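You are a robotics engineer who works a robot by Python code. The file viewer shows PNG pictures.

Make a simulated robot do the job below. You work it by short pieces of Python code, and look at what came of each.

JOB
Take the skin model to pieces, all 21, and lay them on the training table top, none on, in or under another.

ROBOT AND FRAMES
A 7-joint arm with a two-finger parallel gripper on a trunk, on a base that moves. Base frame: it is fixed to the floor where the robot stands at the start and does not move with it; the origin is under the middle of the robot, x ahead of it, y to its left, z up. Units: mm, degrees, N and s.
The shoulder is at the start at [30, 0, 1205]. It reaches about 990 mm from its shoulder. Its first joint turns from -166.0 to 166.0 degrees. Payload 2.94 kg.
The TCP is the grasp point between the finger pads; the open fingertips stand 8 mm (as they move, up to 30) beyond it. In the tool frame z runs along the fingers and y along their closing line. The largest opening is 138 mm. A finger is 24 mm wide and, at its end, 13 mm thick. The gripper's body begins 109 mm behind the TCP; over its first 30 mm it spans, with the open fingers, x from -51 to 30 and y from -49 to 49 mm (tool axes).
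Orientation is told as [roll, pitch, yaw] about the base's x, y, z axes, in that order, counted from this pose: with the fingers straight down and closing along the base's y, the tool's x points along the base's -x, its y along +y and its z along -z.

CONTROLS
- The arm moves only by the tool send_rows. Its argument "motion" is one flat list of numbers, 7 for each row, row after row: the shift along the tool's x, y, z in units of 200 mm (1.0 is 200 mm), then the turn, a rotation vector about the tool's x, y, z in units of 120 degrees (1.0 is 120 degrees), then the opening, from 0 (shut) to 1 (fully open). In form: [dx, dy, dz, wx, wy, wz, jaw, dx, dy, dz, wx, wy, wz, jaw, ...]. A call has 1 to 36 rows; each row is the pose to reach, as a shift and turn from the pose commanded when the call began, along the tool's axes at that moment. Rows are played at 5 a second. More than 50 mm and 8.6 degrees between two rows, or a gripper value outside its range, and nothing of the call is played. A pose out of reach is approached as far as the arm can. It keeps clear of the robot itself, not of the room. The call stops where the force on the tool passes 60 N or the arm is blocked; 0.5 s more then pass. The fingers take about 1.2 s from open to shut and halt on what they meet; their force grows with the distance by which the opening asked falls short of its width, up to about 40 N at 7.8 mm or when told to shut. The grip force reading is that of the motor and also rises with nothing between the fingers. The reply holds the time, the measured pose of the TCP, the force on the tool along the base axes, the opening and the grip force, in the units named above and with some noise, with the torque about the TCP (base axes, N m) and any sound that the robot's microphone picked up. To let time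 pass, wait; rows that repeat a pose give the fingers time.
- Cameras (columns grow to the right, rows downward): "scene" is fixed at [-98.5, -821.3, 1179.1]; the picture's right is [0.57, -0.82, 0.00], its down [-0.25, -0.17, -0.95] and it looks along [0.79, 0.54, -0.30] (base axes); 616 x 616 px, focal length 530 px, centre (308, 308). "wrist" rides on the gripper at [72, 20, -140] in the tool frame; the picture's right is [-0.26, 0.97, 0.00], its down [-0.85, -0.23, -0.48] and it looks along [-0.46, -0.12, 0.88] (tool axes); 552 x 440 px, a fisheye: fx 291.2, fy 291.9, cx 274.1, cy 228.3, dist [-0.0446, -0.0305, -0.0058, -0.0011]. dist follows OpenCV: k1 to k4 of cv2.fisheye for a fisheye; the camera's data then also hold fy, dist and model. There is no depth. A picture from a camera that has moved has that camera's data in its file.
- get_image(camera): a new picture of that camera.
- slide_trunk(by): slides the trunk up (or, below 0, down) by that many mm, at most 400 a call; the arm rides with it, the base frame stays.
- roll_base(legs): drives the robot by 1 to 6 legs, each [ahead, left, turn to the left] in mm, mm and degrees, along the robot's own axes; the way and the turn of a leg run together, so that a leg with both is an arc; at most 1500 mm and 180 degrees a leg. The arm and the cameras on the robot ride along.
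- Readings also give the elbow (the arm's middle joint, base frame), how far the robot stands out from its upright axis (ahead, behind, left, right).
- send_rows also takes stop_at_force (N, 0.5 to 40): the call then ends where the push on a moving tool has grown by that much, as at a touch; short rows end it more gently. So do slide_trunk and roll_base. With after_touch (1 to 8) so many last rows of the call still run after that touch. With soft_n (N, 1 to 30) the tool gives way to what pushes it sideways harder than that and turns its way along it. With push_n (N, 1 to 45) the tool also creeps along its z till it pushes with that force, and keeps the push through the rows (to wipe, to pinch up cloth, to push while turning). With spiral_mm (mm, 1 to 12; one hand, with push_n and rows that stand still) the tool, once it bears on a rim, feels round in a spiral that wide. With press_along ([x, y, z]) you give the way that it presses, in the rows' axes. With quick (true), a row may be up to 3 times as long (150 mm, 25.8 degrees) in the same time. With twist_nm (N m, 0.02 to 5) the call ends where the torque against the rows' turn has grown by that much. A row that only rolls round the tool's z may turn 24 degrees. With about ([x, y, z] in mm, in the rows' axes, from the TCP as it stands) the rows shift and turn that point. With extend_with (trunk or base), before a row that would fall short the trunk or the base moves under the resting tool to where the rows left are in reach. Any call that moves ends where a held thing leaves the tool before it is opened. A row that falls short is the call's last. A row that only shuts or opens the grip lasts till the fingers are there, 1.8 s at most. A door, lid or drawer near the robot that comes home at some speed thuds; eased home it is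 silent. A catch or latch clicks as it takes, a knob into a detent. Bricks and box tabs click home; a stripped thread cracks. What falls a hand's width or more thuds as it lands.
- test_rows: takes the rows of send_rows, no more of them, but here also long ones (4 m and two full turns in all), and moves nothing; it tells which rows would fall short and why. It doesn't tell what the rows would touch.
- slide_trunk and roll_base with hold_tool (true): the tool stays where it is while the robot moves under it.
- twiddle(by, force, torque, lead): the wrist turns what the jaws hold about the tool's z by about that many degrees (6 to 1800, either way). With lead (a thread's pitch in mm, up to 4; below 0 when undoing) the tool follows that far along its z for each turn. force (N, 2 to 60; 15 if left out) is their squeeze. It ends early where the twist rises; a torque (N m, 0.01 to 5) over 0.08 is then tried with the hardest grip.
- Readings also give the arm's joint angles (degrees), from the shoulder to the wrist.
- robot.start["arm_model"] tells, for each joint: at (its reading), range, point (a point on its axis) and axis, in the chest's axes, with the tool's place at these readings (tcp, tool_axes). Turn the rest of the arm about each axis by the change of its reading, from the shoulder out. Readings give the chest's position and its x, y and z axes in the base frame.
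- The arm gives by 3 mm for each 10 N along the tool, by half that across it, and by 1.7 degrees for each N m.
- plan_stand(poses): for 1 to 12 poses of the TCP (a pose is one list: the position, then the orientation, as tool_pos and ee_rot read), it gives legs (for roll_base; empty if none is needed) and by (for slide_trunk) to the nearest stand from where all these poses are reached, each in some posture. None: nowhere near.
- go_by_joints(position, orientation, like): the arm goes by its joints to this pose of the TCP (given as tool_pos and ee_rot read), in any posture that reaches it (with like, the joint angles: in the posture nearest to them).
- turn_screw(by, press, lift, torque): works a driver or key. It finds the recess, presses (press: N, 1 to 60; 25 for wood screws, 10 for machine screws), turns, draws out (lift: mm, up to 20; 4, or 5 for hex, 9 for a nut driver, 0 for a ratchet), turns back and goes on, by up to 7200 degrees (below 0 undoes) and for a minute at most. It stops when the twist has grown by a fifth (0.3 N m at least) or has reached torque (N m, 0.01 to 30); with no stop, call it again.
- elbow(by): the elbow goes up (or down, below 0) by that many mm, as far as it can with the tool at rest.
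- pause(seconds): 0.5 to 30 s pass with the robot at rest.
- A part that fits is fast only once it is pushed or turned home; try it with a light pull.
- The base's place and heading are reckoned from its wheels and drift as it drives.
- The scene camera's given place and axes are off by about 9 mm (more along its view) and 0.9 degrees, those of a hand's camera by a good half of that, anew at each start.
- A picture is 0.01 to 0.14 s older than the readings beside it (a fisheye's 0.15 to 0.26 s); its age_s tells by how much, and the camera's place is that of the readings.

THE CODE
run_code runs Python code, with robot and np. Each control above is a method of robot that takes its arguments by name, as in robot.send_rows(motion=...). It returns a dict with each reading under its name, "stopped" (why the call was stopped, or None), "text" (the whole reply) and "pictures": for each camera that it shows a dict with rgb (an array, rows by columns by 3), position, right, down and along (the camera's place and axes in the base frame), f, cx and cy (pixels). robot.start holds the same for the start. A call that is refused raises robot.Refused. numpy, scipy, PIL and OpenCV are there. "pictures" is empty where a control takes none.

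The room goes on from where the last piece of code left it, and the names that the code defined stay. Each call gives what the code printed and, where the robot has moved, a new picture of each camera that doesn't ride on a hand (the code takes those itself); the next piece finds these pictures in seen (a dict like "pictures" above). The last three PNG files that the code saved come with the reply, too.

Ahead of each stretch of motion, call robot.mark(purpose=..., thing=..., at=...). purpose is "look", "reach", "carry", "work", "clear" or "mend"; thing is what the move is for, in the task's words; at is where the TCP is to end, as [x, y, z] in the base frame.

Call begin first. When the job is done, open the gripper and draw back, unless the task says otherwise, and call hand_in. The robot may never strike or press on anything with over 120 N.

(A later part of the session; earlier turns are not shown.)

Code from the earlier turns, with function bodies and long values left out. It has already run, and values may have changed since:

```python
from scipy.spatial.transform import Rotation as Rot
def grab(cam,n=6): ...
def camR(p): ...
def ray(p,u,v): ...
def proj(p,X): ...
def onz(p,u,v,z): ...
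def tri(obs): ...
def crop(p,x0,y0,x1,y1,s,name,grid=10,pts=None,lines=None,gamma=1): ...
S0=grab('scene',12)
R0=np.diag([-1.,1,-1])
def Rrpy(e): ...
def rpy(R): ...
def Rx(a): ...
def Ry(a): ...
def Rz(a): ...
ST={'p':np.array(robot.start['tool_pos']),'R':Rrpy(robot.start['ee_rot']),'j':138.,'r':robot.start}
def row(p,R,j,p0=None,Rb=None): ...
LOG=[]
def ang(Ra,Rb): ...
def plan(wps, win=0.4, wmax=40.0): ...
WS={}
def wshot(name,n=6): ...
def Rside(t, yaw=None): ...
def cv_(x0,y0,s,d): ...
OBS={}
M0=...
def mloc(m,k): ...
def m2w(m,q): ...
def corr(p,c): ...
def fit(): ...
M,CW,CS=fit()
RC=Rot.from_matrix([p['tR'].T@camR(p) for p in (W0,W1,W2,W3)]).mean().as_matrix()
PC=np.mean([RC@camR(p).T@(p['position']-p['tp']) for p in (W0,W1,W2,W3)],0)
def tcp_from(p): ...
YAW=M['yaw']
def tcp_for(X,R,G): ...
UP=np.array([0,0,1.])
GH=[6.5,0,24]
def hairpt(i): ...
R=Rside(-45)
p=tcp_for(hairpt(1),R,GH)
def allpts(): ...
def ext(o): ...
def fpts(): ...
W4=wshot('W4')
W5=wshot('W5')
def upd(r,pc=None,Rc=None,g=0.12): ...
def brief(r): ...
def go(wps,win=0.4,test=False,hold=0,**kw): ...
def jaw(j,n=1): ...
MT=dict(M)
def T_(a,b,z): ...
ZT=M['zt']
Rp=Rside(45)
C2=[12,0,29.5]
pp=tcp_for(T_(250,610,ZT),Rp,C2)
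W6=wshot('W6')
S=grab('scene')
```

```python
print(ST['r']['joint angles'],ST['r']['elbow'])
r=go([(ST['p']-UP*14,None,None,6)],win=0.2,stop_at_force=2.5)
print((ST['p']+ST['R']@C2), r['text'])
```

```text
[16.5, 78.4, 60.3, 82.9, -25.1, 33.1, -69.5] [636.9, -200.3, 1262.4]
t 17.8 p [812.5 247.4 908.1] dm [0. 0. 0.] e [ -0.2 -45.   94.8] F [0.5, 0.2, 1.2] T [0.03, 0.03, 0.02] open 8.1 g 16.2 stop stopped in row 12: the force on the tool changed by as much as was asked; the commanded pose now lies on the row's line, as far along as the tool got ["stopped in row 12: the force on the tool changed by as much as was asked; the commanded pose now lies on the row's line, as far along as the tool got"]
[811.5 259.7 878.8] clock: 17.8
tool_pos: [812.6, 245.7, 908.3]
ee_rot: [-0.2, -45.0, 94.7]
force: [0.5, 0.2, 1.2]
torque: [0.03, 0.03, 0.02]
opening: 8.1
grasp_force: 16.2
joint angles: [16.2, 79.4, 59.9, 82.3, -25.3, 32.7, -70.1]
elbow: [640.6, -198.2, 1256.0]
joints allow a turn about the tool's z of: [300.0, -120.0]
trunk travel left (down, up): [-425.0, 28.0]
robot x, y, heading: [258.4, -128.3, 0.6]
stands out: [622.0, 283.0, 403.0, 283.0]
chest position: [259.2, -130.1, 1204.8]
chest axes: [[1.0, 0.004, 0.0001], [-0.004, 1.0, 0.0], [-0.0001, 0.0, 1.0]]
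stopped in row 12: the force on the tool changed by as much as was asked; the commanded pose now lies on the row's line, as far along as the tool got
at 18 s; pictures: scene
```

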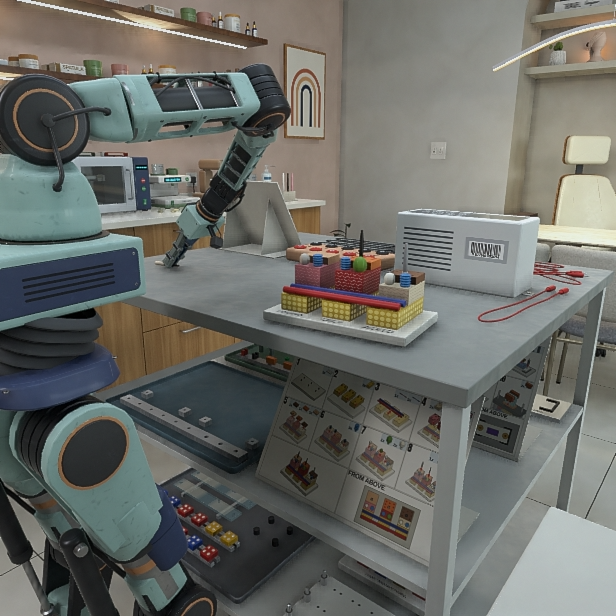

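```python
ST['p']=np.array([813.5,245.8,908.0]); ST['R']=Rrpy([-0.05,-45,94.55]); ST['n']=4
def go(wps,win=0.4,test=False,hold=0,**kw):
    tr=plan(wps,win); tr+=tr[-1:]*hold; m=[x for q in tr for x in row(*q)]
    assert len(tr)<=36,len(tr)
    t=robot.test_rows(motion=m)['text']
    if test or 'every row' not in t:
        print(len(tr),t)
        if test: return
        raise RuntimeError('not in reach')
    st=(ST['p'].copy(),ST['R'].copy(),ST['j'])
    r=robot.send_rows(motion=m,**kw); upd(r,*tr[-1][:2]); ST['j']=tr[-1][2]
    if r['stopped'] and "row's line" in r['stopped']:
        full=[st]+tr; c=[(a[0]+(b[0]-a[0])*s,b[1],b[2]) for a,b in zip(full,full[1:]) for s in np.linspace(0,1,30)]
        ST['p'],ST['R'],ST['j']=min(c,key=lambda q:np.linalg.norm(q[0]-ST['pm'])); ST['n']=3
    brief(r); return r
ZC=878.8; ZT=880.
def look(name=None,wc=(150,0,480,300,3),sc=(130,200,450,360,4),pts=None):
    W=wshot(name or 'L%d'%len(WS)); crop(W,*wc,'a.png',grid=20,pts=proj(corr(W,CW),(allpts() if pts is None else list(pts))+fpts()))
    S=grab('scene'); crop(S,*sc,'b.png',grid=20); print('q',ST['r']['joint angles'],'elbow',ST['r']['elbow']); return W,S
robot.mark(purpose='clear',thing='skin model: hair of the young skin',at=(ST['p']+UP*40).tolist())
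jaw(16,2)
W=wshot('h1rel'); crop(W,190,120,350,260,6,'c.png',grid=0)
R=Rside(-45); p=tcp_for(hairpt(2),R,GH)
robot.mark(purpose='reach',thing='skin model: hair of the oily skin',at=p.tolist())
go([(ST['p']+UP*40,None,None,100),(p+Rz(YAW)@[0,130,45],Rside(-35),26,230),(p+Rz(YAW)@[0,25,12],R,26,200),(p,R,26,80)])
look();
```

```text
t 18.6 p [813.5 245.8 908. ] dm [-0.9  2.1  1.7] e [ -0.1 -45.   94.6] F [1.2, -0.6, 2.2] T [0.01, -0.03, 0.01] open 15.8 g 0.0 stop None ['mean force: [0.63, -0.63, 1.63]']
t 22.8 p [ 725.9 -339.4 1022.9] dm [-0.8 -0.2  0.1] e [ 0.1 45.  94.6] F [0.7, -0.5, 0.4] T [-0.01, -0.01, -0.03] open 24.9 g 0.0 stop None []
q [21.5, 32.5, 22.3, 118.3, -75.7, 59.2, -38.7] elbow [495.9, -196.8, 1493.3]
at 23 s; pictures: scene, c.png, a.png, b.png
```

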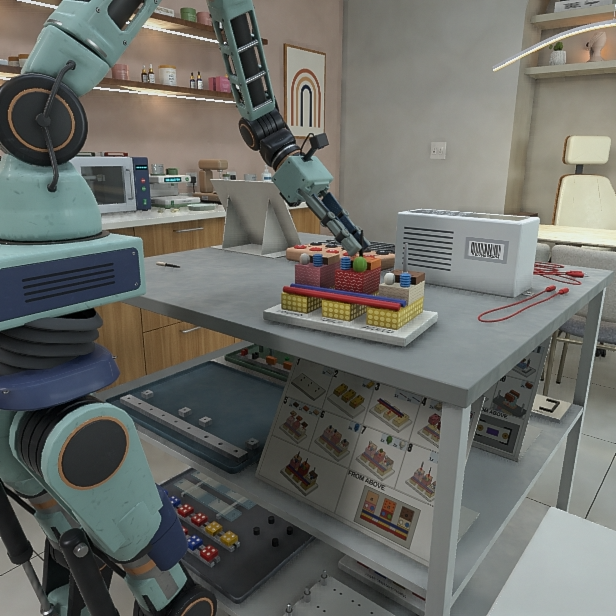

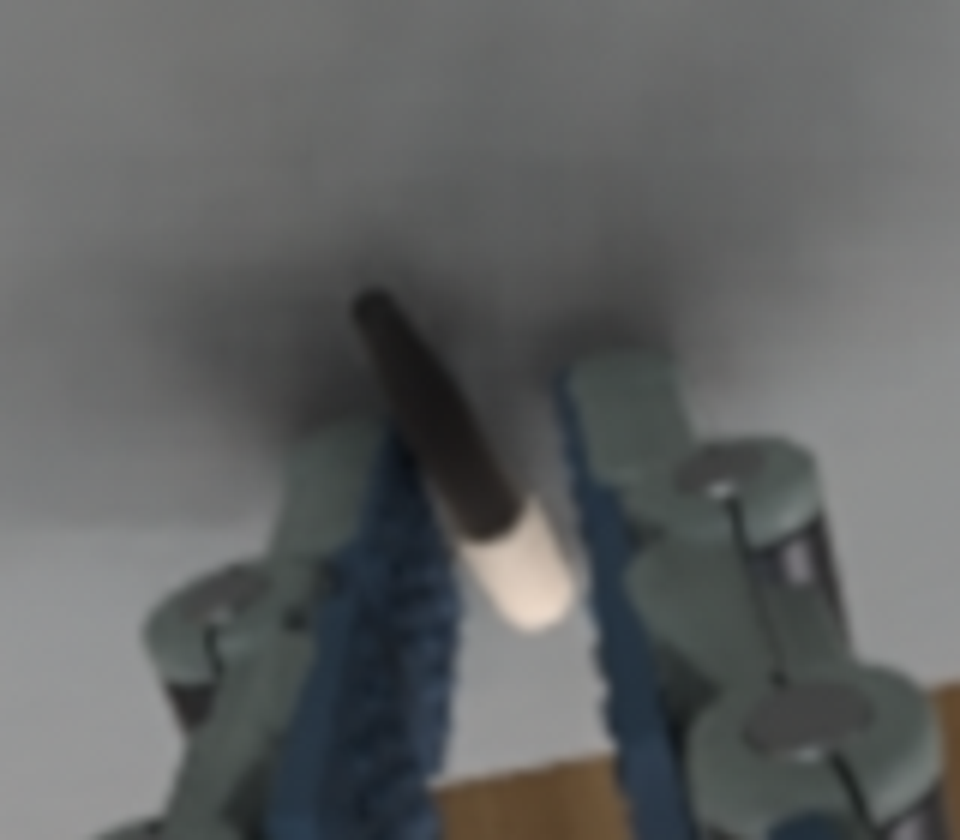

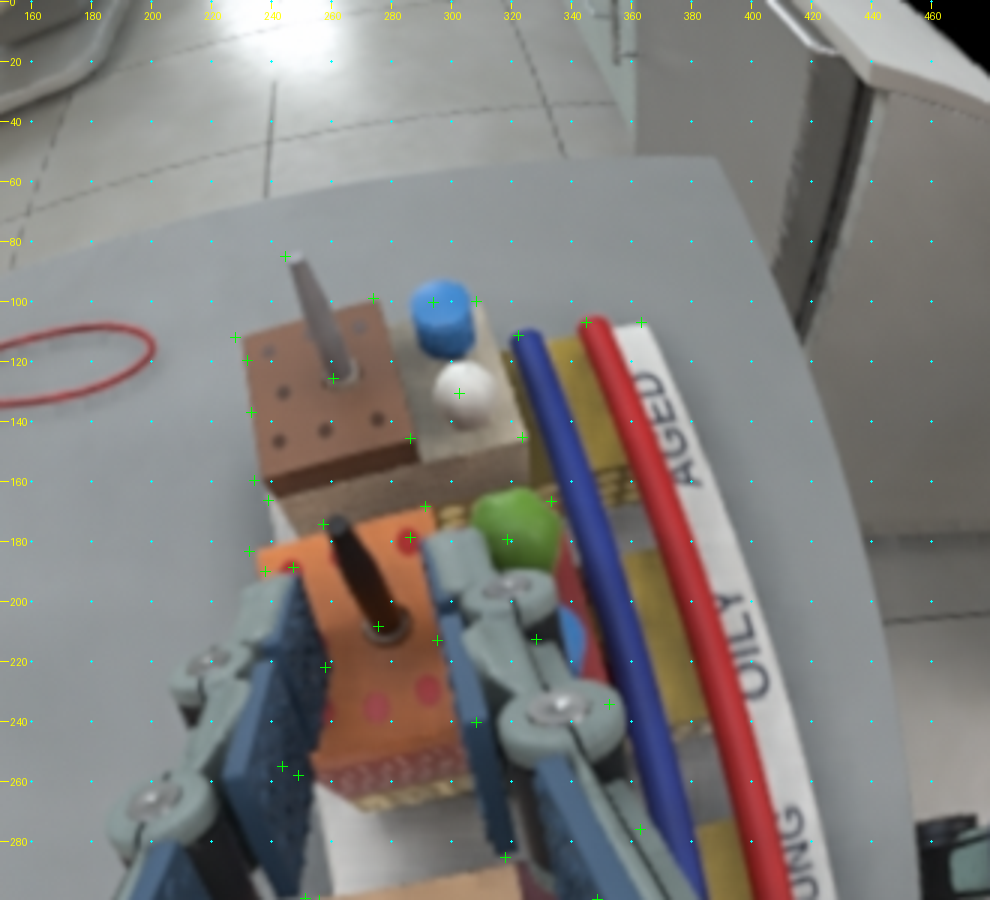

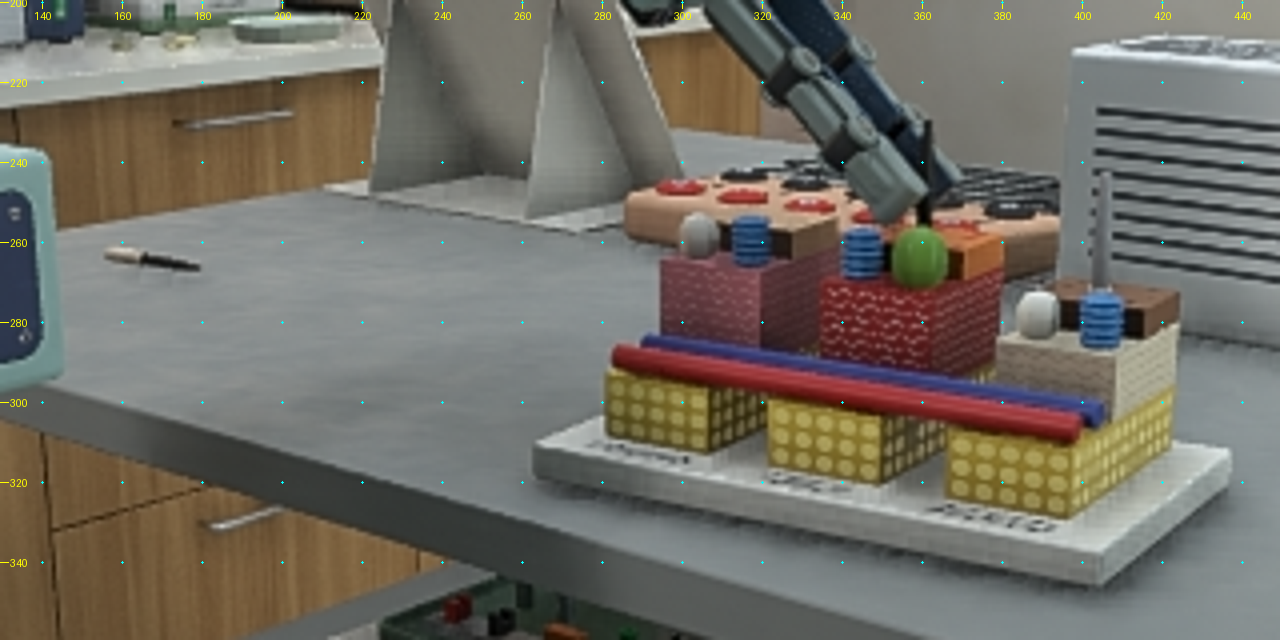

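```python
def wshot(name,n=6):
    import time; time.sleep(0.3)
    p=grab('wrist',n); p['tp']=ST['p'].copy(); p['tR']=ST['R'].copy(); p['open']=ST['r']['opening']
    p['position']=p['tp']+p['tR']@PC; p['right'],p['down'],p['along']=(p['tR']@RC).T
    WS[name]=p; return p
jaw(3)
robot.mark(purpose='work',thing='skin model: hair of the oily skin',at=(ST['p']+UP*48).tolist())
go([(ST['p']+UP*10,None,None,25),(ST['p']+UP*48,None,None,70)])
look();
```

```text
t 23.6 p [ 725.8 -339.4 1022.9] dm [-0.6 -0.2  0. ] e [ 0.1 45.  94.6] F [-0.3, -0.5, 0.5] T [0.01, 0.0, 0.03] open 7.5 g 24.5 stop None ['mean force: [-0.1, 0.09, -0.02]']
t 25.3 p [ 725.8 -339.4 1070.8] dm [-0.1  0.  -0.3] e [ 0.1 45.  94.7] F [0.3, 0.6, -0.3] T [-0.02, 0.01, 0.02] open 7.5 g 34.1 stop None []
q [22.8, 26.4, 23.8, 117.5, -70.1, 60.6, -46.2] elbow [468.0, -193.3, 1509.1]
at 25 s; pictures: scene, a.png, b.png
```

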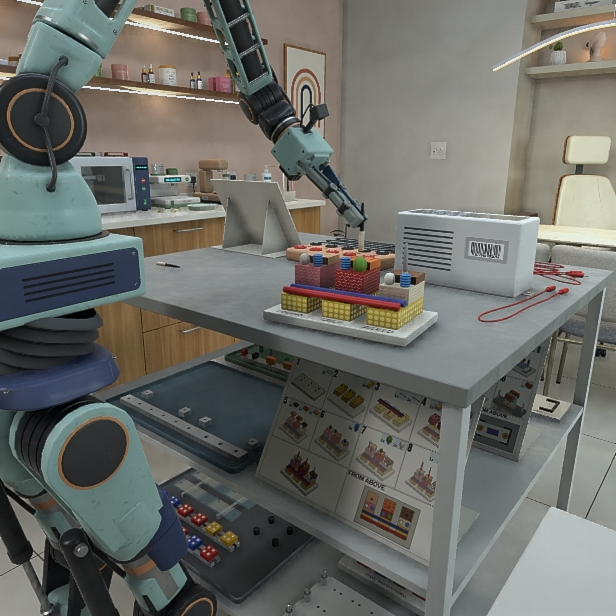

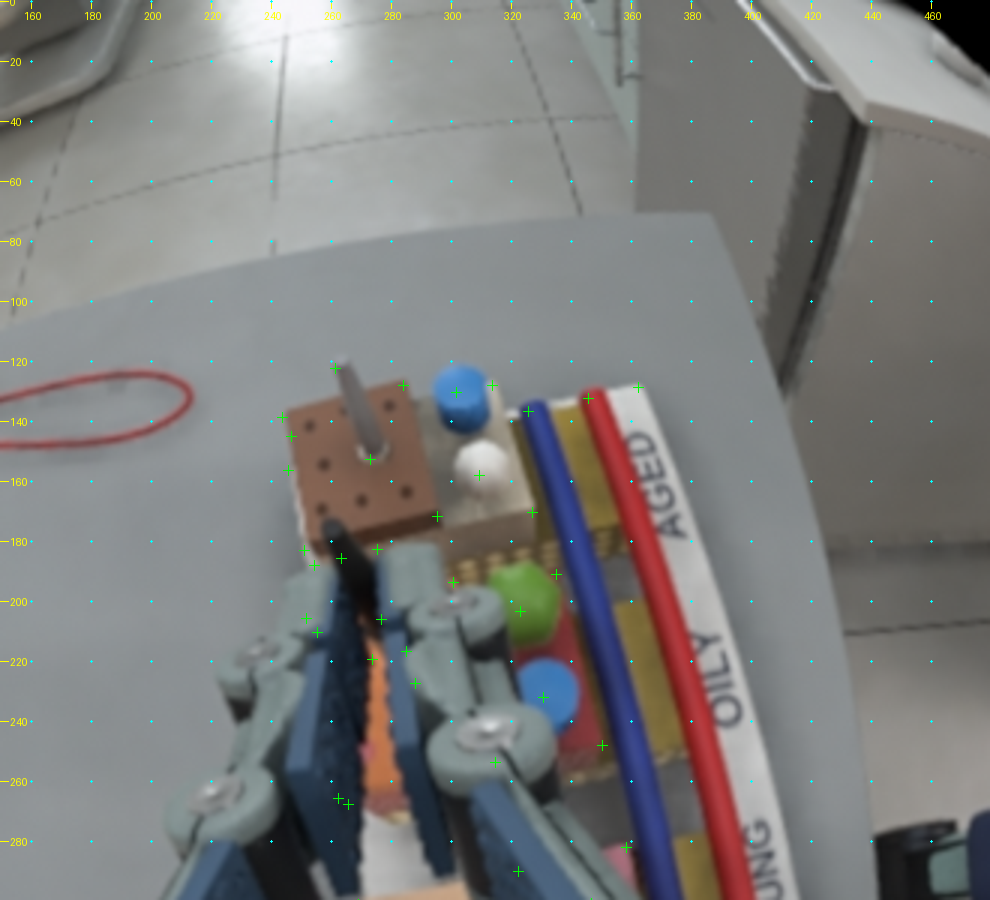

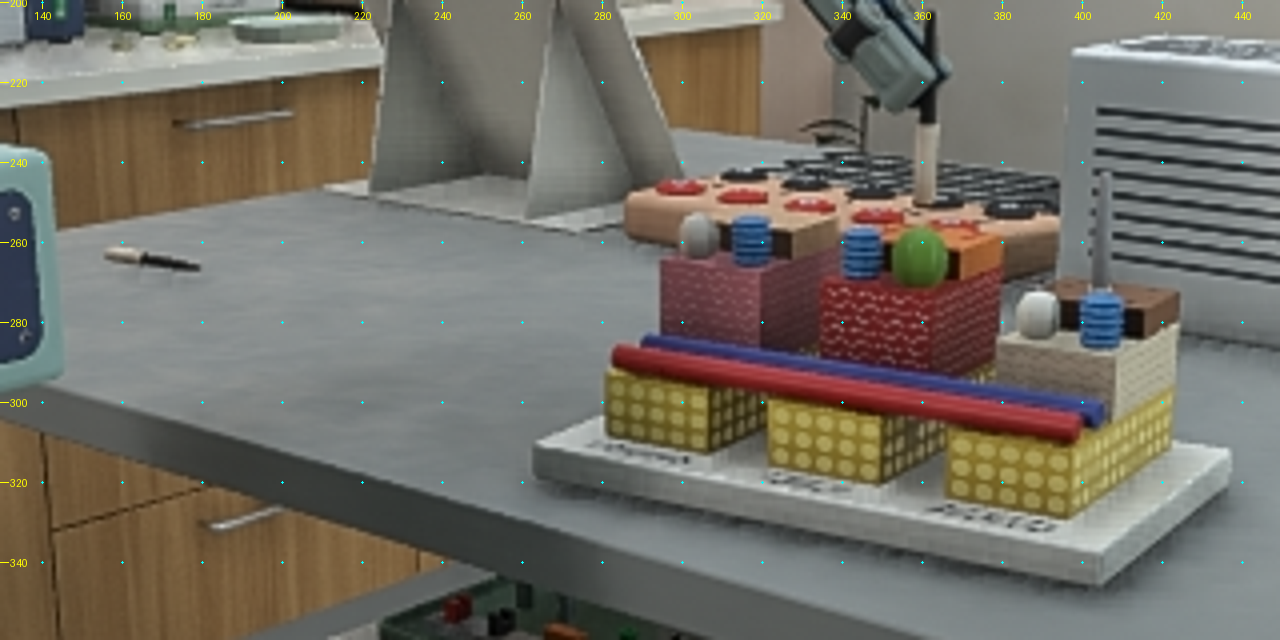

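```python
def V(a,b,z): return Rz(YAW)@np.array([a,b,z],float)
pp=tcp_for(T_(190,610,ZC+1.5),Rp,C2)
robot.mark(purpose='carry',thing='skin model: hair of the oily skin',at=pp.tolist())
go([(ST['p']+V(5,150,8),Rside(-22),None,220),(pp+UP*45,Rp,None,230),(pp+UP*8,None,None,100),(pp,None,None,30)])
robot.mark(purpose='clear',thing='skin model: hair of the oily skin',at=(ST['p']+UP*40).tolist())
jaw(16,2)
R=Rside(-45); p=tcp_for(hairpt(3),R,GH)+[-.5,-.5,0]
robot.mark(purpose='reach',thing='skin model: grey hair of the aged skin',at=p.tolist())
go([(ST['p']+UP*40,None,None,100),(p+V(0,230,60),Rside(-25),26,230),(p+V(0,30,22),R,26,220),(p,R,26,80)])
look();
```

```text
t 29.5 p [754.  240.9 909.9] dm [-0.6  1.6  1.9] e [  0.  -45.   94.5] F [0.0, -0.1, -0.7] T [0.0, -0.03, 0.0] open 7.5 g 33.9 stop None []
t 30.2 p [753.9 241.1 909.9] dm [-0.5  1.5  0.1] e [  0.  -45.   94.5] F [0.1, -0.3, -0.4] T [-0.01, 0.01, -0.01] open 16.1 g 0.1 stop None ['mean force: [0.02, -0.09, 0.12]']
t 34.8 p [ 732.2 -423.1 1006.5] dm [ 1.  -0.3 -1.4] e [ 0.  45.  94.5] F [-0.8, 0.5, -0.8] T [0.02, 0.0, -0.04] open 25.1 g 0.0 stop None []
q [25.0, 35.6, 13.8, 114.3, -80.7, 50.8, -42.9] elbow [506.9, -221.0, 1476.2]
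at 35 s; pictures: scene, a.png, b.png
```

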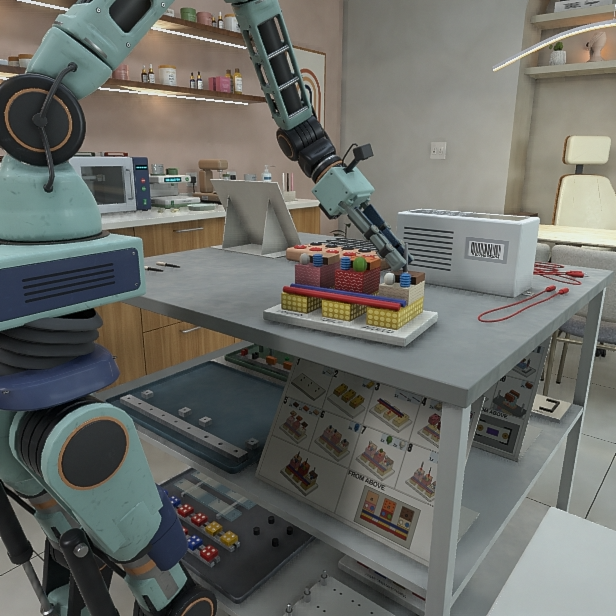

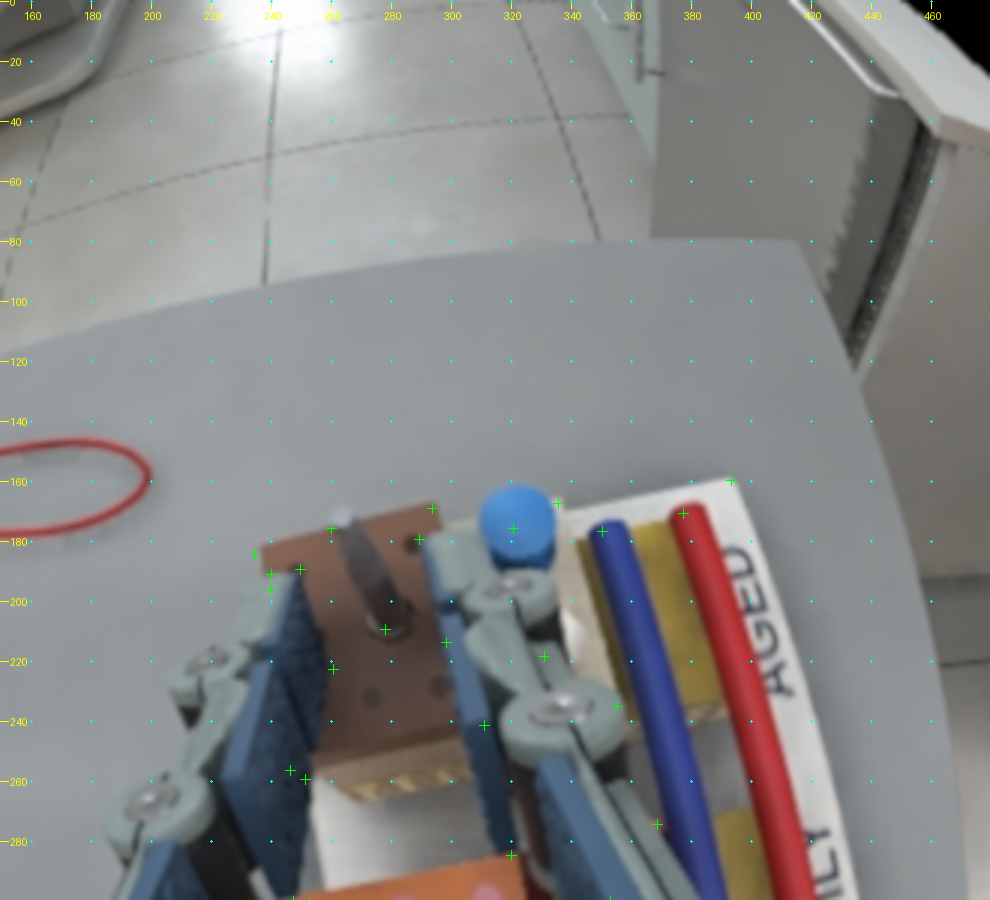

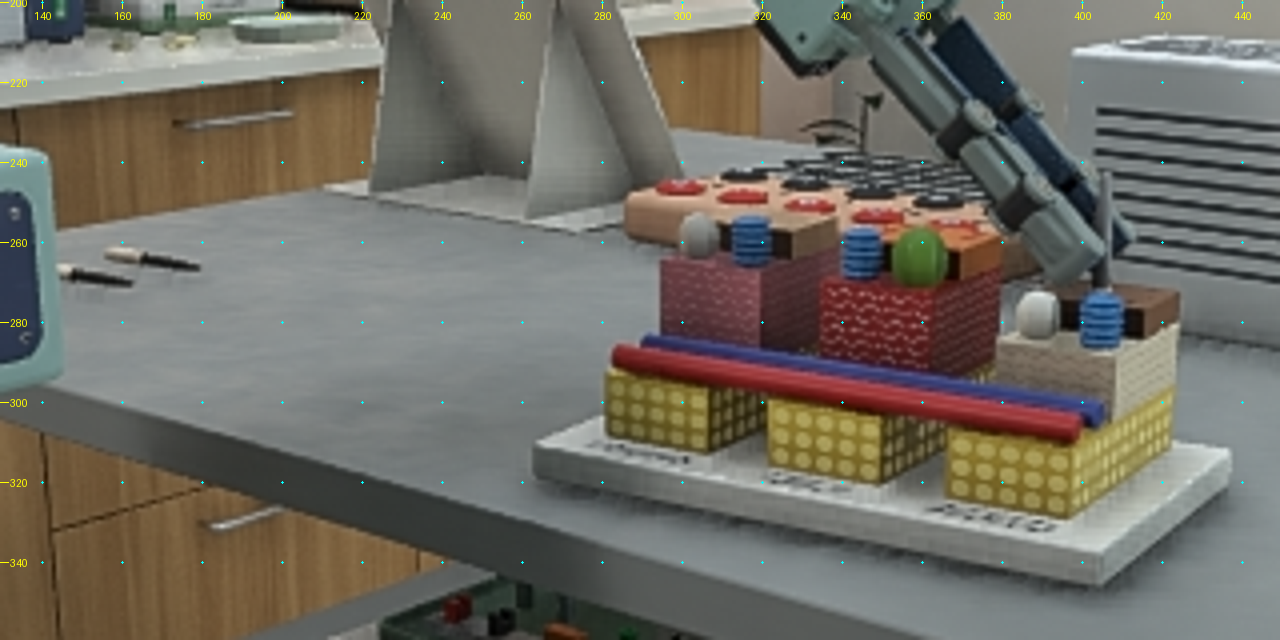

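```python
nH3=list(WS)[-1]
r=jaw(3); assert 6<r['opening']<10
pp=tcp_for(T_(300,600,ZC+1.0),Rp,C2)
robot.mark(purpose='work',thing='skin model: grey hair of the aged skin',at=(ST['p']+UP*66).tolist())
r=go([(ST['p']+UP*10,None,None,25),(ST['p']+UP*66,None,None,80)]); assert not r['stopped'] and r['force'][2]>-1.8
S=grab('scene'); crop(S,300,180,450,360,5,'c.png',grid=0)
```

```text
t 35.6 p [ 732.3 -423.2 1006.3] dm [ 0.6 -0.3 -1.3] e [ 0.1 45.  94.6] F [-1.0, 0.5, 0.1] T [-0.03, 0.0, 0.02] open 8.1 g 17.8 stop None ['mean force: [0.02, 0.04, -0.11]']
t 37.7 p [ 732.3 -423.2 1072.4] dm [-0.3 -0.3  0.9] e [ 0.1 45.  94.6] F [1.0, 1.4, 0.7] T [-0.03, 0.02, -0.02] open 8.1 g 17.0 stop None []
at 38 s; pictures: scene, c.png
```

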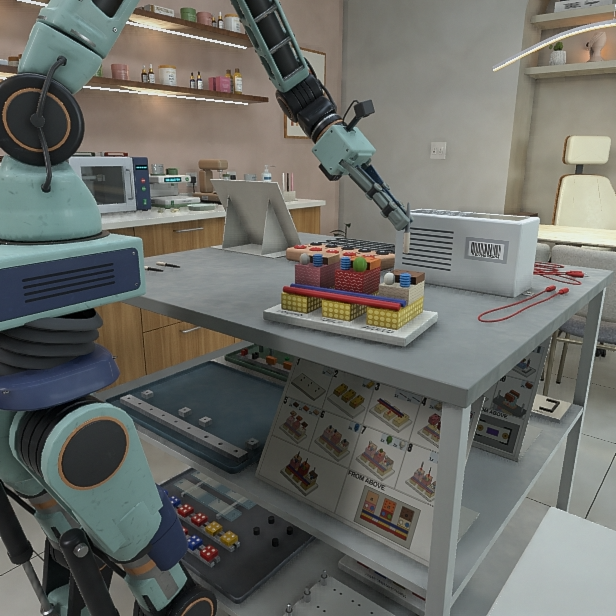

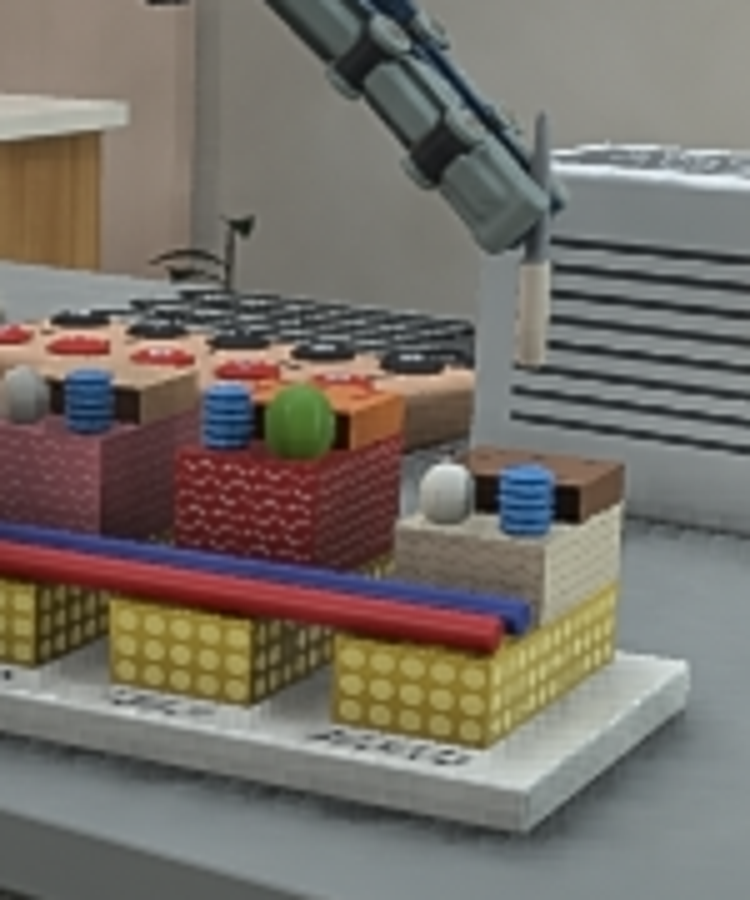

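```python
robot.mark(purpose='carry',thing='skin model: grey hair of the aged skin',at=pp.tolist())
go([(ST['p']+V(25,220,8),Rside(-16),None,230),(pp+UP*45,Rp,None,230),(pp+UP*8,None,None,100),(pp,None,None,30)])
robot.mark(purpose='clear',thing='skin model: grey hair of the aged skin',at=(ST['p']+UP*40).tolist())
jaw(16,2)
def Rtop(): return Rz(M['yaw'])@R0
def epi(i): return m2w(M,[(M['ae']+M['a1'])/2,(2-i)*M['P'],(M['zd3'] if i==3 else M['zd'])+2.5+ext(54)])
p=epi(1)
robot.mark(purpose='reach',thing='skin model: epidermis of the young skin',at=p.tolist())
go([(ST['p']+UP*40,None,None,100),(p+V(0,70,45),Rz(8)@Rx(5)@Rtop(),68,230),(p+UP*32,Rtop(),68,160)])
We,_=look('We',wc=(110,40,460,340,4))
```

```text
t 42.2 p [864.7 239.7 909.3] dm [0.9 2.3 1.5] e [ -0.  -45.   94.5] F [-0.4, 0.5, -0.4] T [0.01, 0.02, 0.0] open 8.1 g 16.9 stop None []
t 43.0 p [864.8 239.9 909.5] dm [0.8 2.1 1.2] e [ -0.  -44.9  94.5] F [-0.5, 0.4, 0.4] T [-0.02, 0.03, -0.01] open 15.3 g 0.1 stop None ['mean force: [-0.03, -0.16, 0.37]']
t 47.0 p [ 726.2 -277.2 1035.9] dm [-0.8 -0.1 -1.9] e [-0.   0.   4.5] F [0.0, 0.2, 0.3] T [0.02, -0.01, 0.01] open 67.7 g 0.0 stop None []
q [31.3, 25.4, 15.3, 108.0, -8.8, 47.8, -15.7] elbow [448.4, -218.8, 1517.4]
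at 47 s; pictures: scene, a.png, b.png
```

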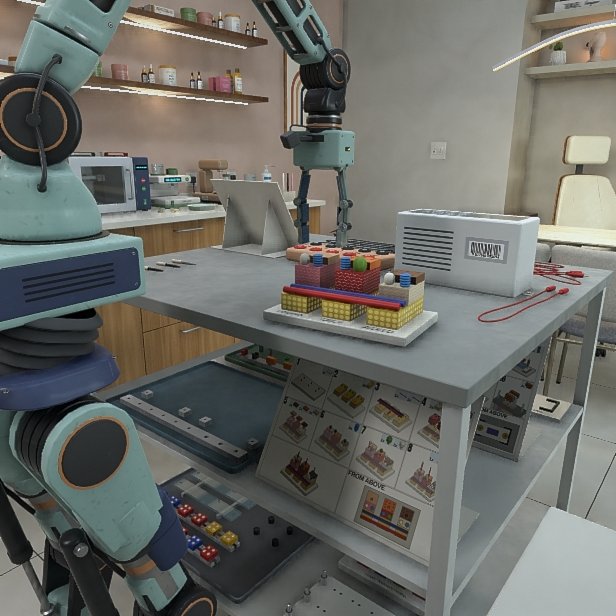

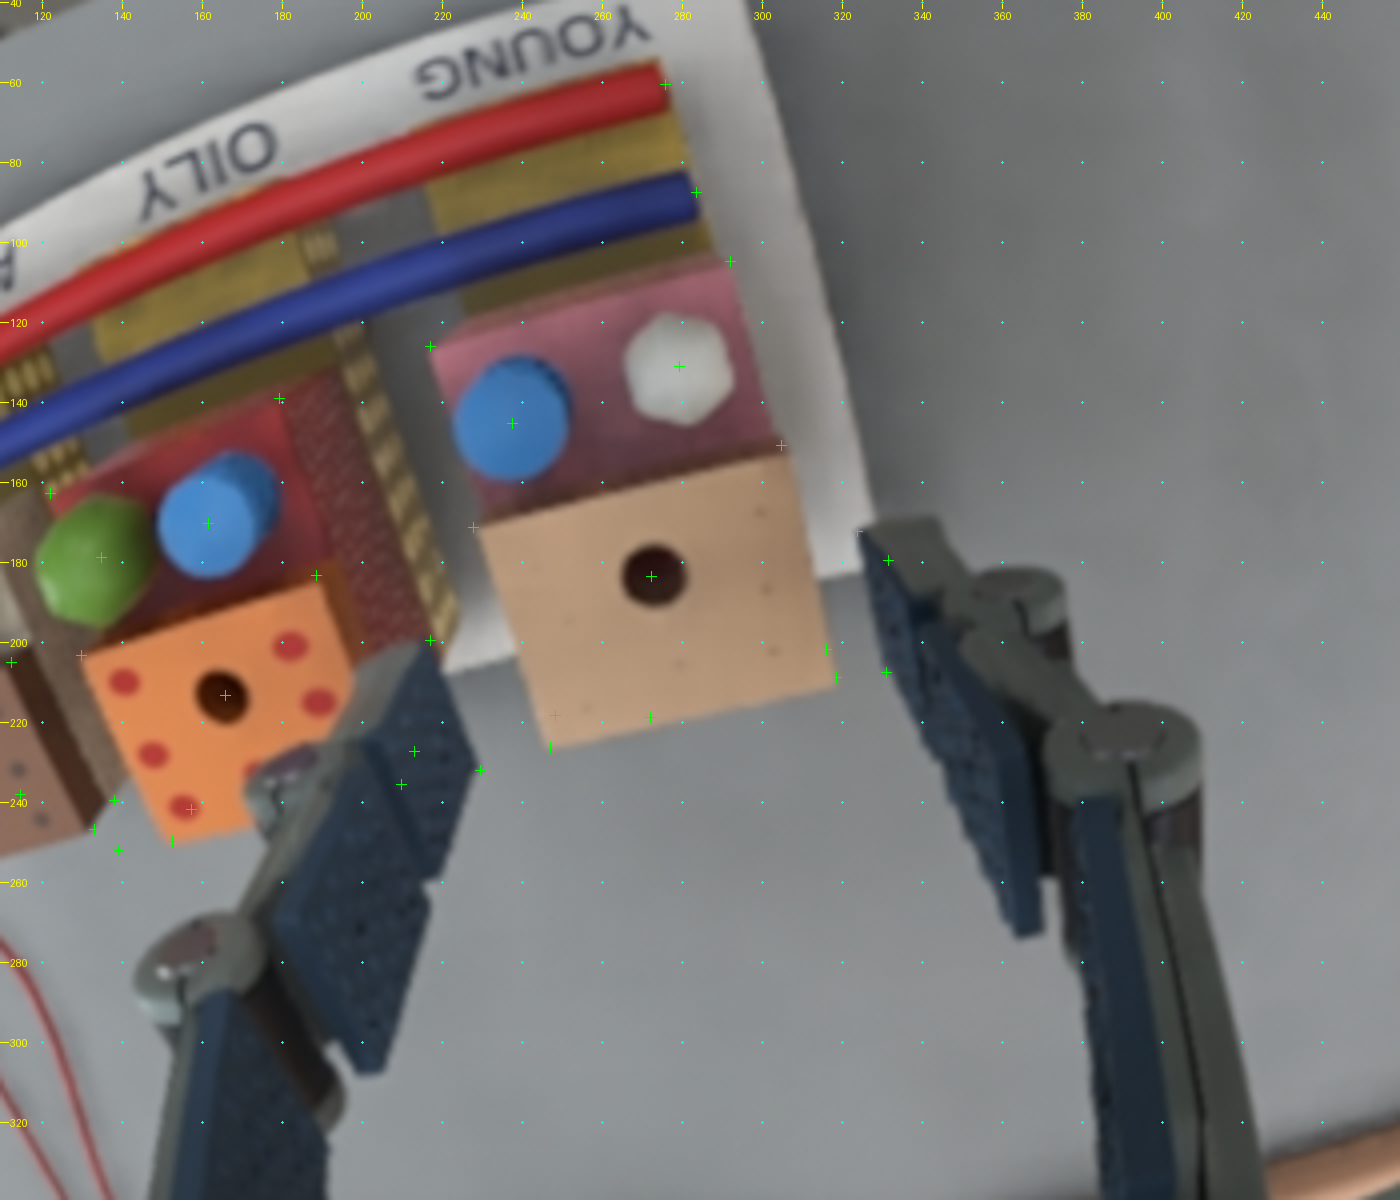

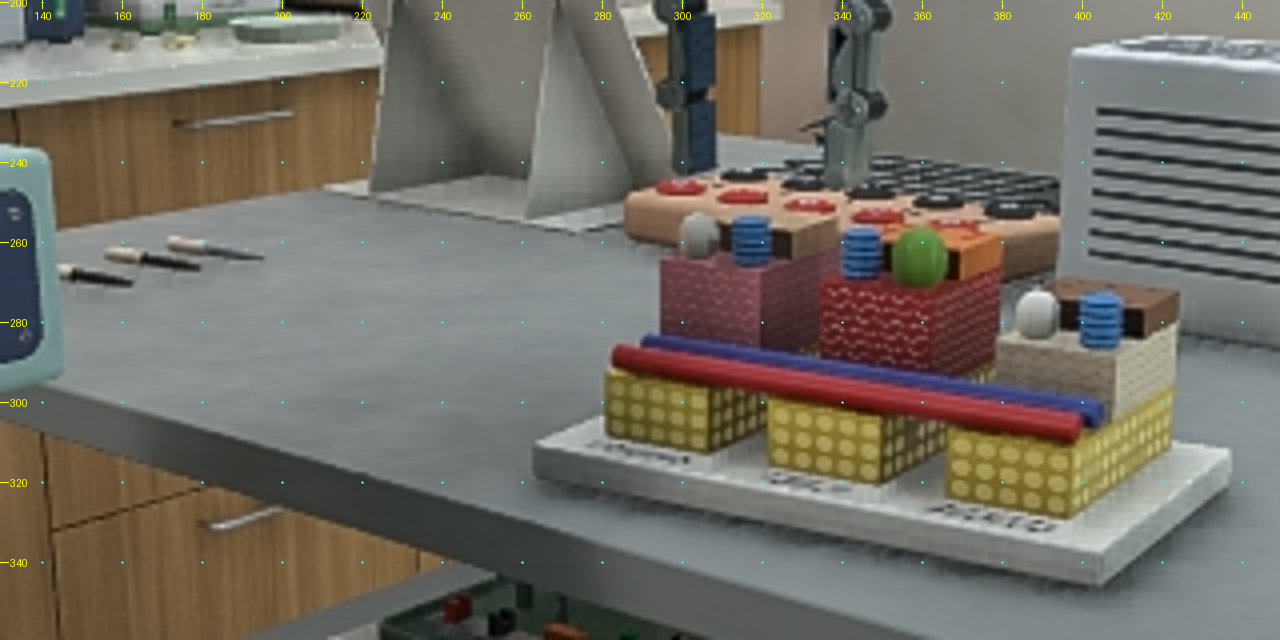

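```python
def setpose(n,p,e):
    w=WS[n]; w['tp']=np.array(p,float); w['tR']=Rrpy(e); w['position']=w['tp']+w['tR']@PC; w['right'],w['down'],w['along']=(w['tR']@RC).T
setpose('W2',[660.2,-309.3,1140.5],[-16.3,21.95,55.0]); setpose('W3',[724.5,-222,1074.9],[-.4,44.72,93.1]); setpose('W4',[719.3,-256.6,1022.4],[.15,44.9,94.5])
OBS['W4']=cv_(150,0,4,dict(e3FR=(445,198),e3BR=(291,239),e3BL=(312,362),e3FL=(481,315),e2FR=(490,352),e2FL=(541,542),e2BL=(323,601),e2BR=(296,408),e1FR=(578,676),e1BR=(342,739),baseFR=(769,252),baseFL=(1087,1039),baseBL=(456,1195),b2=(607,452),b1=(688,703),h2b=(437,459),h1b=(522,838),v1L=(973,931),v2L=(866,958)))
OBS[nH3]=cv_(150,0,3,dict(e3FR=(438,501),e3BR=(260,547),baseFR=(737,477),b3=(518,521),h3b=(390,623),v1R=(686,508),v2R=(607,526),e2FR=(522,853)))
OBS['We']=cv_(110,40,4,dict(e1FR=(478,529),e1FL=(785,453),e1BL=(837,685),e1BR=(549,750),e2FR=(82,659),e2FL=(318,582),e2BR=(168,847),h1b=(654,575),h2b=(222,697),b1=(510,423),b2=(207,526),g1=(679,368),g2=(96,560),d1FR=(431,352),d1FL=(730,267),v1L=(666,88),v2L=(695,194),Fmp=(424,641),Fmm=(476,768),Fpp=(858,531)))
M0['e68']=27
Mold=dict(M); M,CW,CS=fit()
```

```text
W2 e3FR [-1.3 -0.3]
W2 e3BL [-1.5 -0.1]
W2 h3b [ 1.5 -0.1]
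W2 g3 [1.4 0.4]
W2 Fmp [0.5 0.2]
W2 Fmm [0.  0.2]
W2 Fpp [-0.2 -0.2]
W3 e3BL [-1.6 -0.1]
W3 h3b [0.3 1.1]
W3 Fmp [1.4 0.1]
W3 Fmm [0.9 0.6]
W3 Fpp [-1.  -0.3]
W1 e3FR [-0.7  1.1]
W1 Fpp [-0.9 -0.2]
W1 Fmp [0.1 0.3]
W1 Fmm [-0.1  0.1]
S baseFR [ 0.3 -1.6]
W4 e3BL [-1.1  0.5]
W4 h1b [-1.  -0.3]
L9 e2FR [-1.3 -0.7]
We e1FR [-1.2  0.4]
We e1FL [-0.6 -1. ]
We Fmp [1.7 0.4]
We Fmm [0.8 0.1]
We Fpp [-0.1  0.2]
{'X': (610.9, 0.7), 'Y': (-369.7, 0.7), 'yaw': (4.3, 0.2), 'Db': (157.2, 0.8), 'Wb': (267.0, 1.0), 'zb': (899.4, 1.5), 'zt': (884.1, 1.7), 'P': (83.5, 0.3), 'W': (53.5, 0.3), 'af': (25.7, 1.0), 'a1': (143.5, 0.6), 'zf': (929.6, 2.0), 'ad': (69.2, 0.5), 'zd': (974.1, 1.4), 'zd3': (958.1, 1.4), 'ae': (99.9, 0.5), 'te': (12.9, 0.6), 'ah': (116.3, 0.5), 'hh': (53.4, 0.5), 'ag': (83.1, 0.5), 'bg': (13.8, 0.1), 'hb': (19.2, 0.6), 'hg': (9.6, 0.8), 'hg2': (12.5, 0.9), 'av1': (32.6, 0.4), 'av2': (56.3, 0.4), 'zv': (938.0, 1.5), 'Lv': (217.3, 0.9), 'e138': (7.9, 0.8), 'e70': (27.4, 1.4), 'e33': (28.3, 1.5), 'fw': (11.6, 0.3), 'e68': (26.9, 1.4)}
[[-0.63, 2.27, 5.56, -0.07, 0.15, 0.19], [6.23, 10.89, 10.25, 1.16, -0.59, -0.58], [-0.2, -0.4, -0.43, 0.15, -0.24, 0.29], [-0.07, 0.13, 0.04, -0.01, -0.0, -0.21], [0.29, 0.01, -0.02, -0.02, 0.12, -0.03], [-0.12, -0.18, -0.25, 0.03, -0.03, 0.08], [-0.21, 0.47, 0.36, -0.12, -0.01, 0.02], [-0.19, -0.49, 0.05, 0.09, -0.02, -0.02]] 97.88933547024436
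at 47 s; pictures: none, as the robot has not moved
```

```python
YAW=M['yaw']
def ext(o): return np.interp(o,[0,20,33,55,70,100,138],[29.2,29.4,29.0,28,26.8,21,8])
p=epi(1)-UP*.5
go([(p,Rtop(),68,60)])
S=grab('scene'); crop(S,270,220,390,300,9,'c.png',grid=0)
jaw(49)
robot.mark(purpose='work',thing='skin model: epidermis of the young skin',at=(ST['p']+UP*22).tolist())
go([(ST['p']+UP*22,None,None,25)],stop_at_force=15)
look(wc=(110,40,460,340,3));
```

```text
t 48.5 p [ 725.9 -277.3 1004.3] dm [-0.4 -0.1  0.5] e [-0.   0.   4.3] F [-0.3, 0.2, -0.6] T [0.01, -0.03, -0.02] open 67.7 g 0.1 stop None []
t 49.5 p [ 725.9 -277.3 1004.3] dm [-0.3 -0.2  0.4] e [-0.   0.   4.3] F [-1.0, 0.3, -0.4] T [0.01, 0.02, 0.02] open 53.7 g 20.1 stop None ['mean force: [0.07, 0.16, -0.04]']
t 51.3 p [ 725.9 -277.4 1026.2] dm [ 0.3 -0.7 -0.7] e [-0.   0.   4.4] F [0.1, 0.0, -1.2] T [0.0, 0.02, -0.01] open 53.7 g 20.4 stop None []
q [32.6, 26.4, 16.9, 108.3, -10.3, 46.8, -14.5] elbow [452.7, -225.7, 1513.7]
at 51 s; pictures: scene, c.png, a.png, b.png
```

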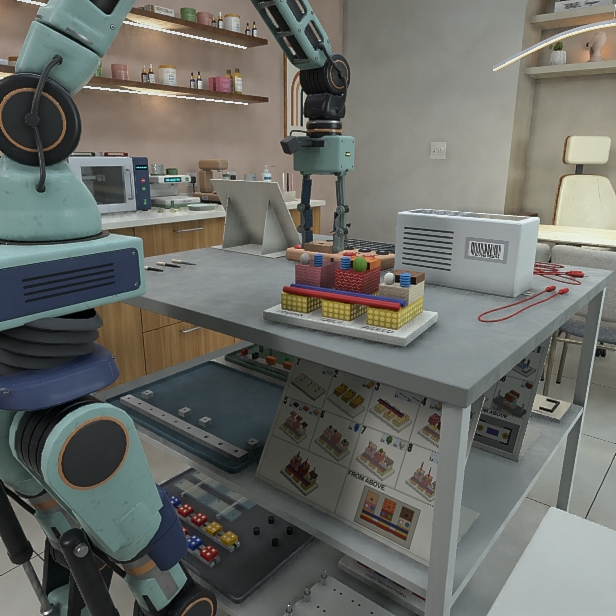

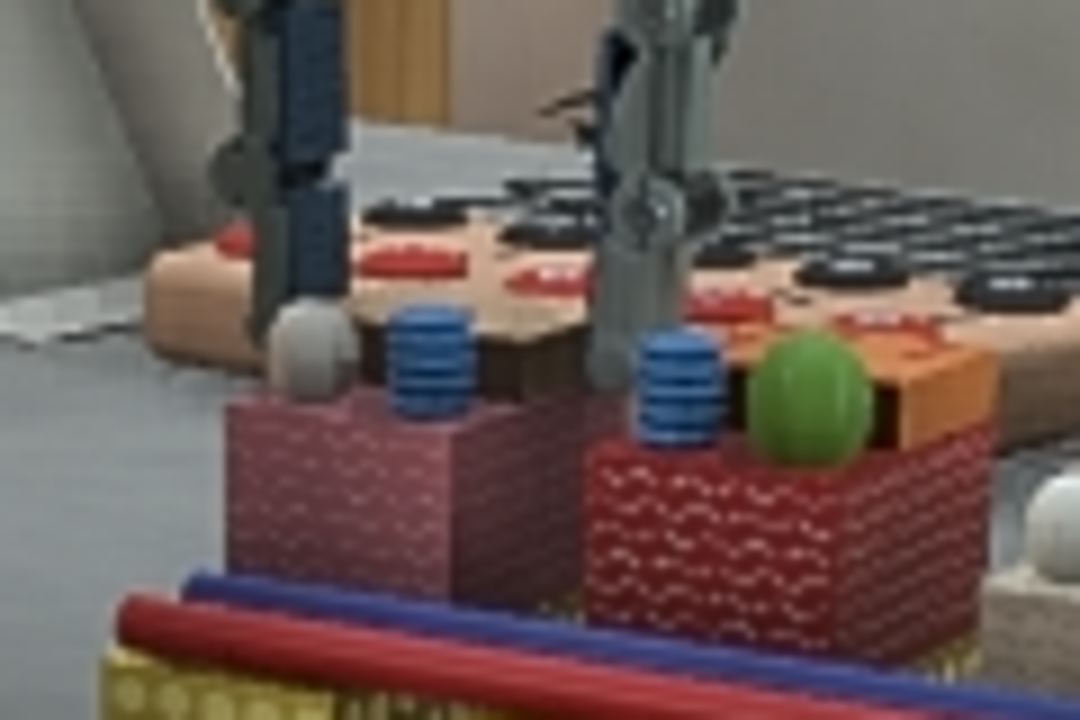

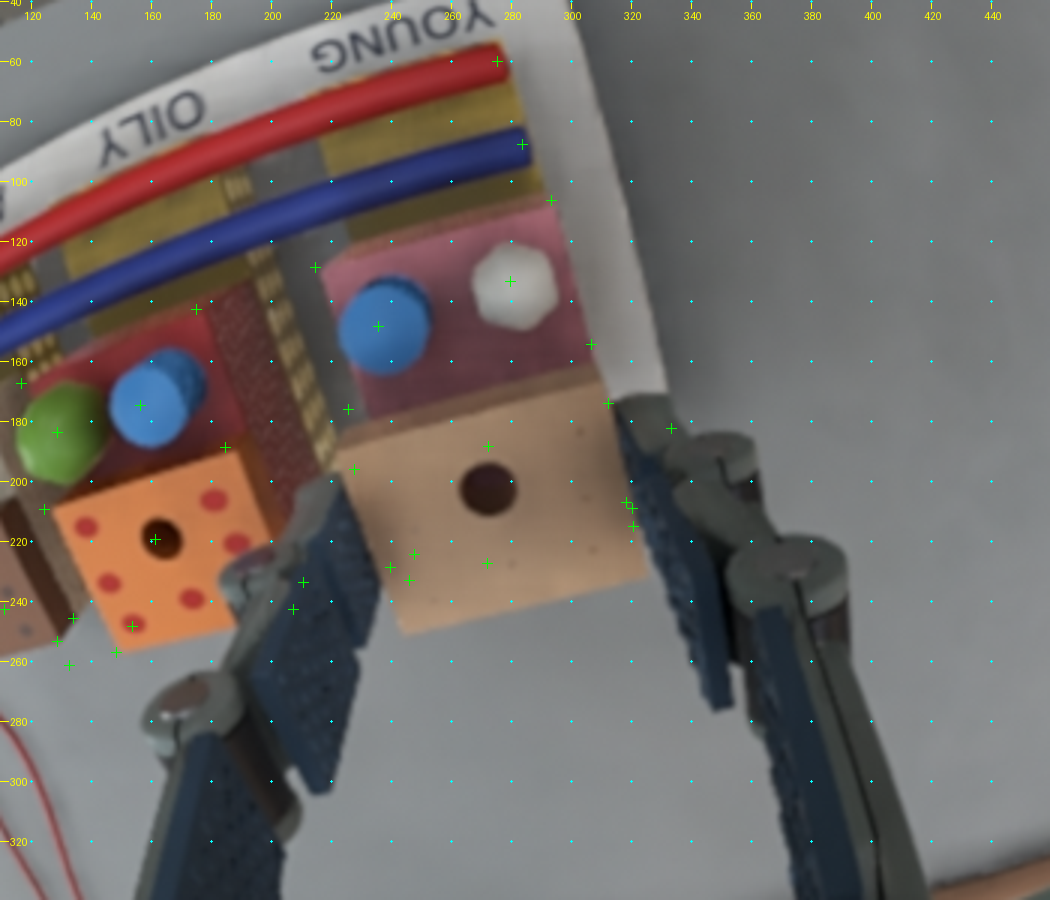

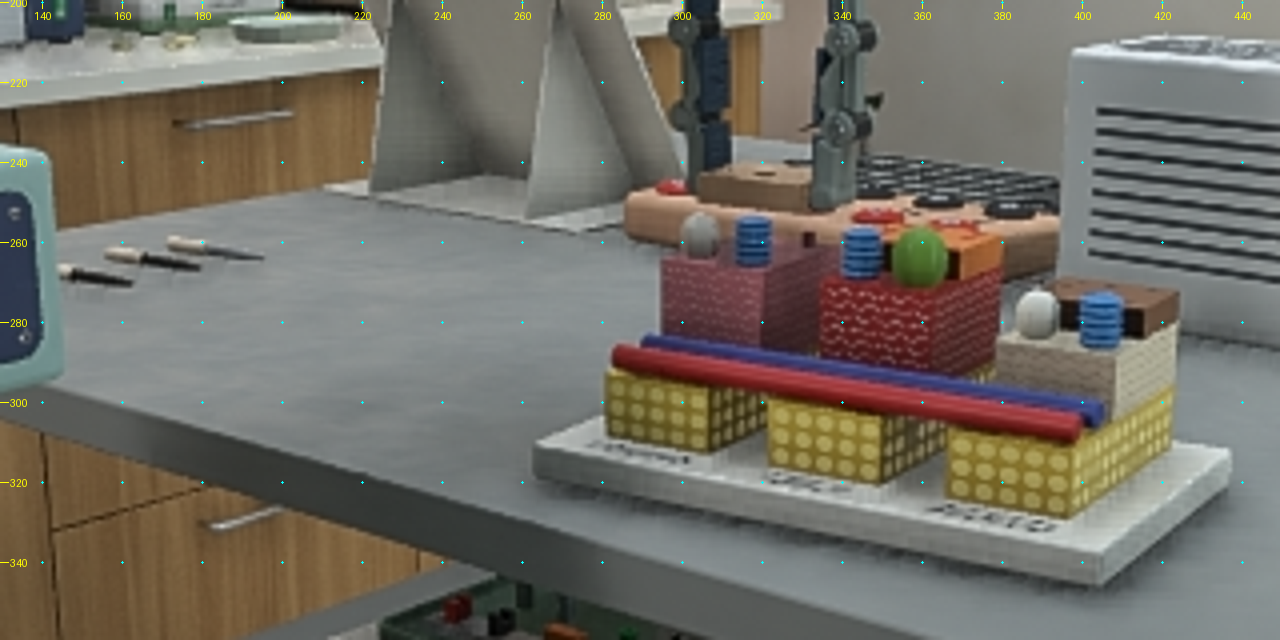

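```python
pp=T_(285,385,914.3)
robot.mark(purpose='carry',thing='skin model: epidermis of the young skin',at=pp.tolist())
go([(ST['p']+V(40,75,6),None,None,180),(pp+UP*40,None,None,230),(pp+UP*3,None,None,80)])
r=go([(pp-UP*7,None,None,6)],win=0.2,stop_at_force=2.5)
```

```text
t 54.3 p [865.6  36.3 917.2] dm [ 0.9  0.6 -1. ] e [ 0.  -0.   4.4] F [0.1, 0.0, -1.9] T [0.03, 0.0, 0.01] open 53.7 g 19.5 stop None []
t 56.5 p [865.5  36.2 910.3] dm [ 1.   0.4 -0. ] e [ 0.  -0.   4.4] F [0.3, 0.6, -0.1] T [-0.03, 0.0, -0.02] open 53.7 g 19.7 stop stopped in row 9: the force on the tool changed by as much as was asked; the commanded pose now lies on the row's line, as far along as the tool got ["stopped in row 9: the force on the tool changed by as much as was asked; the commanded pose now lies on the row's line, as far along as the tool got"]
at 57 s; pictures: scene
```

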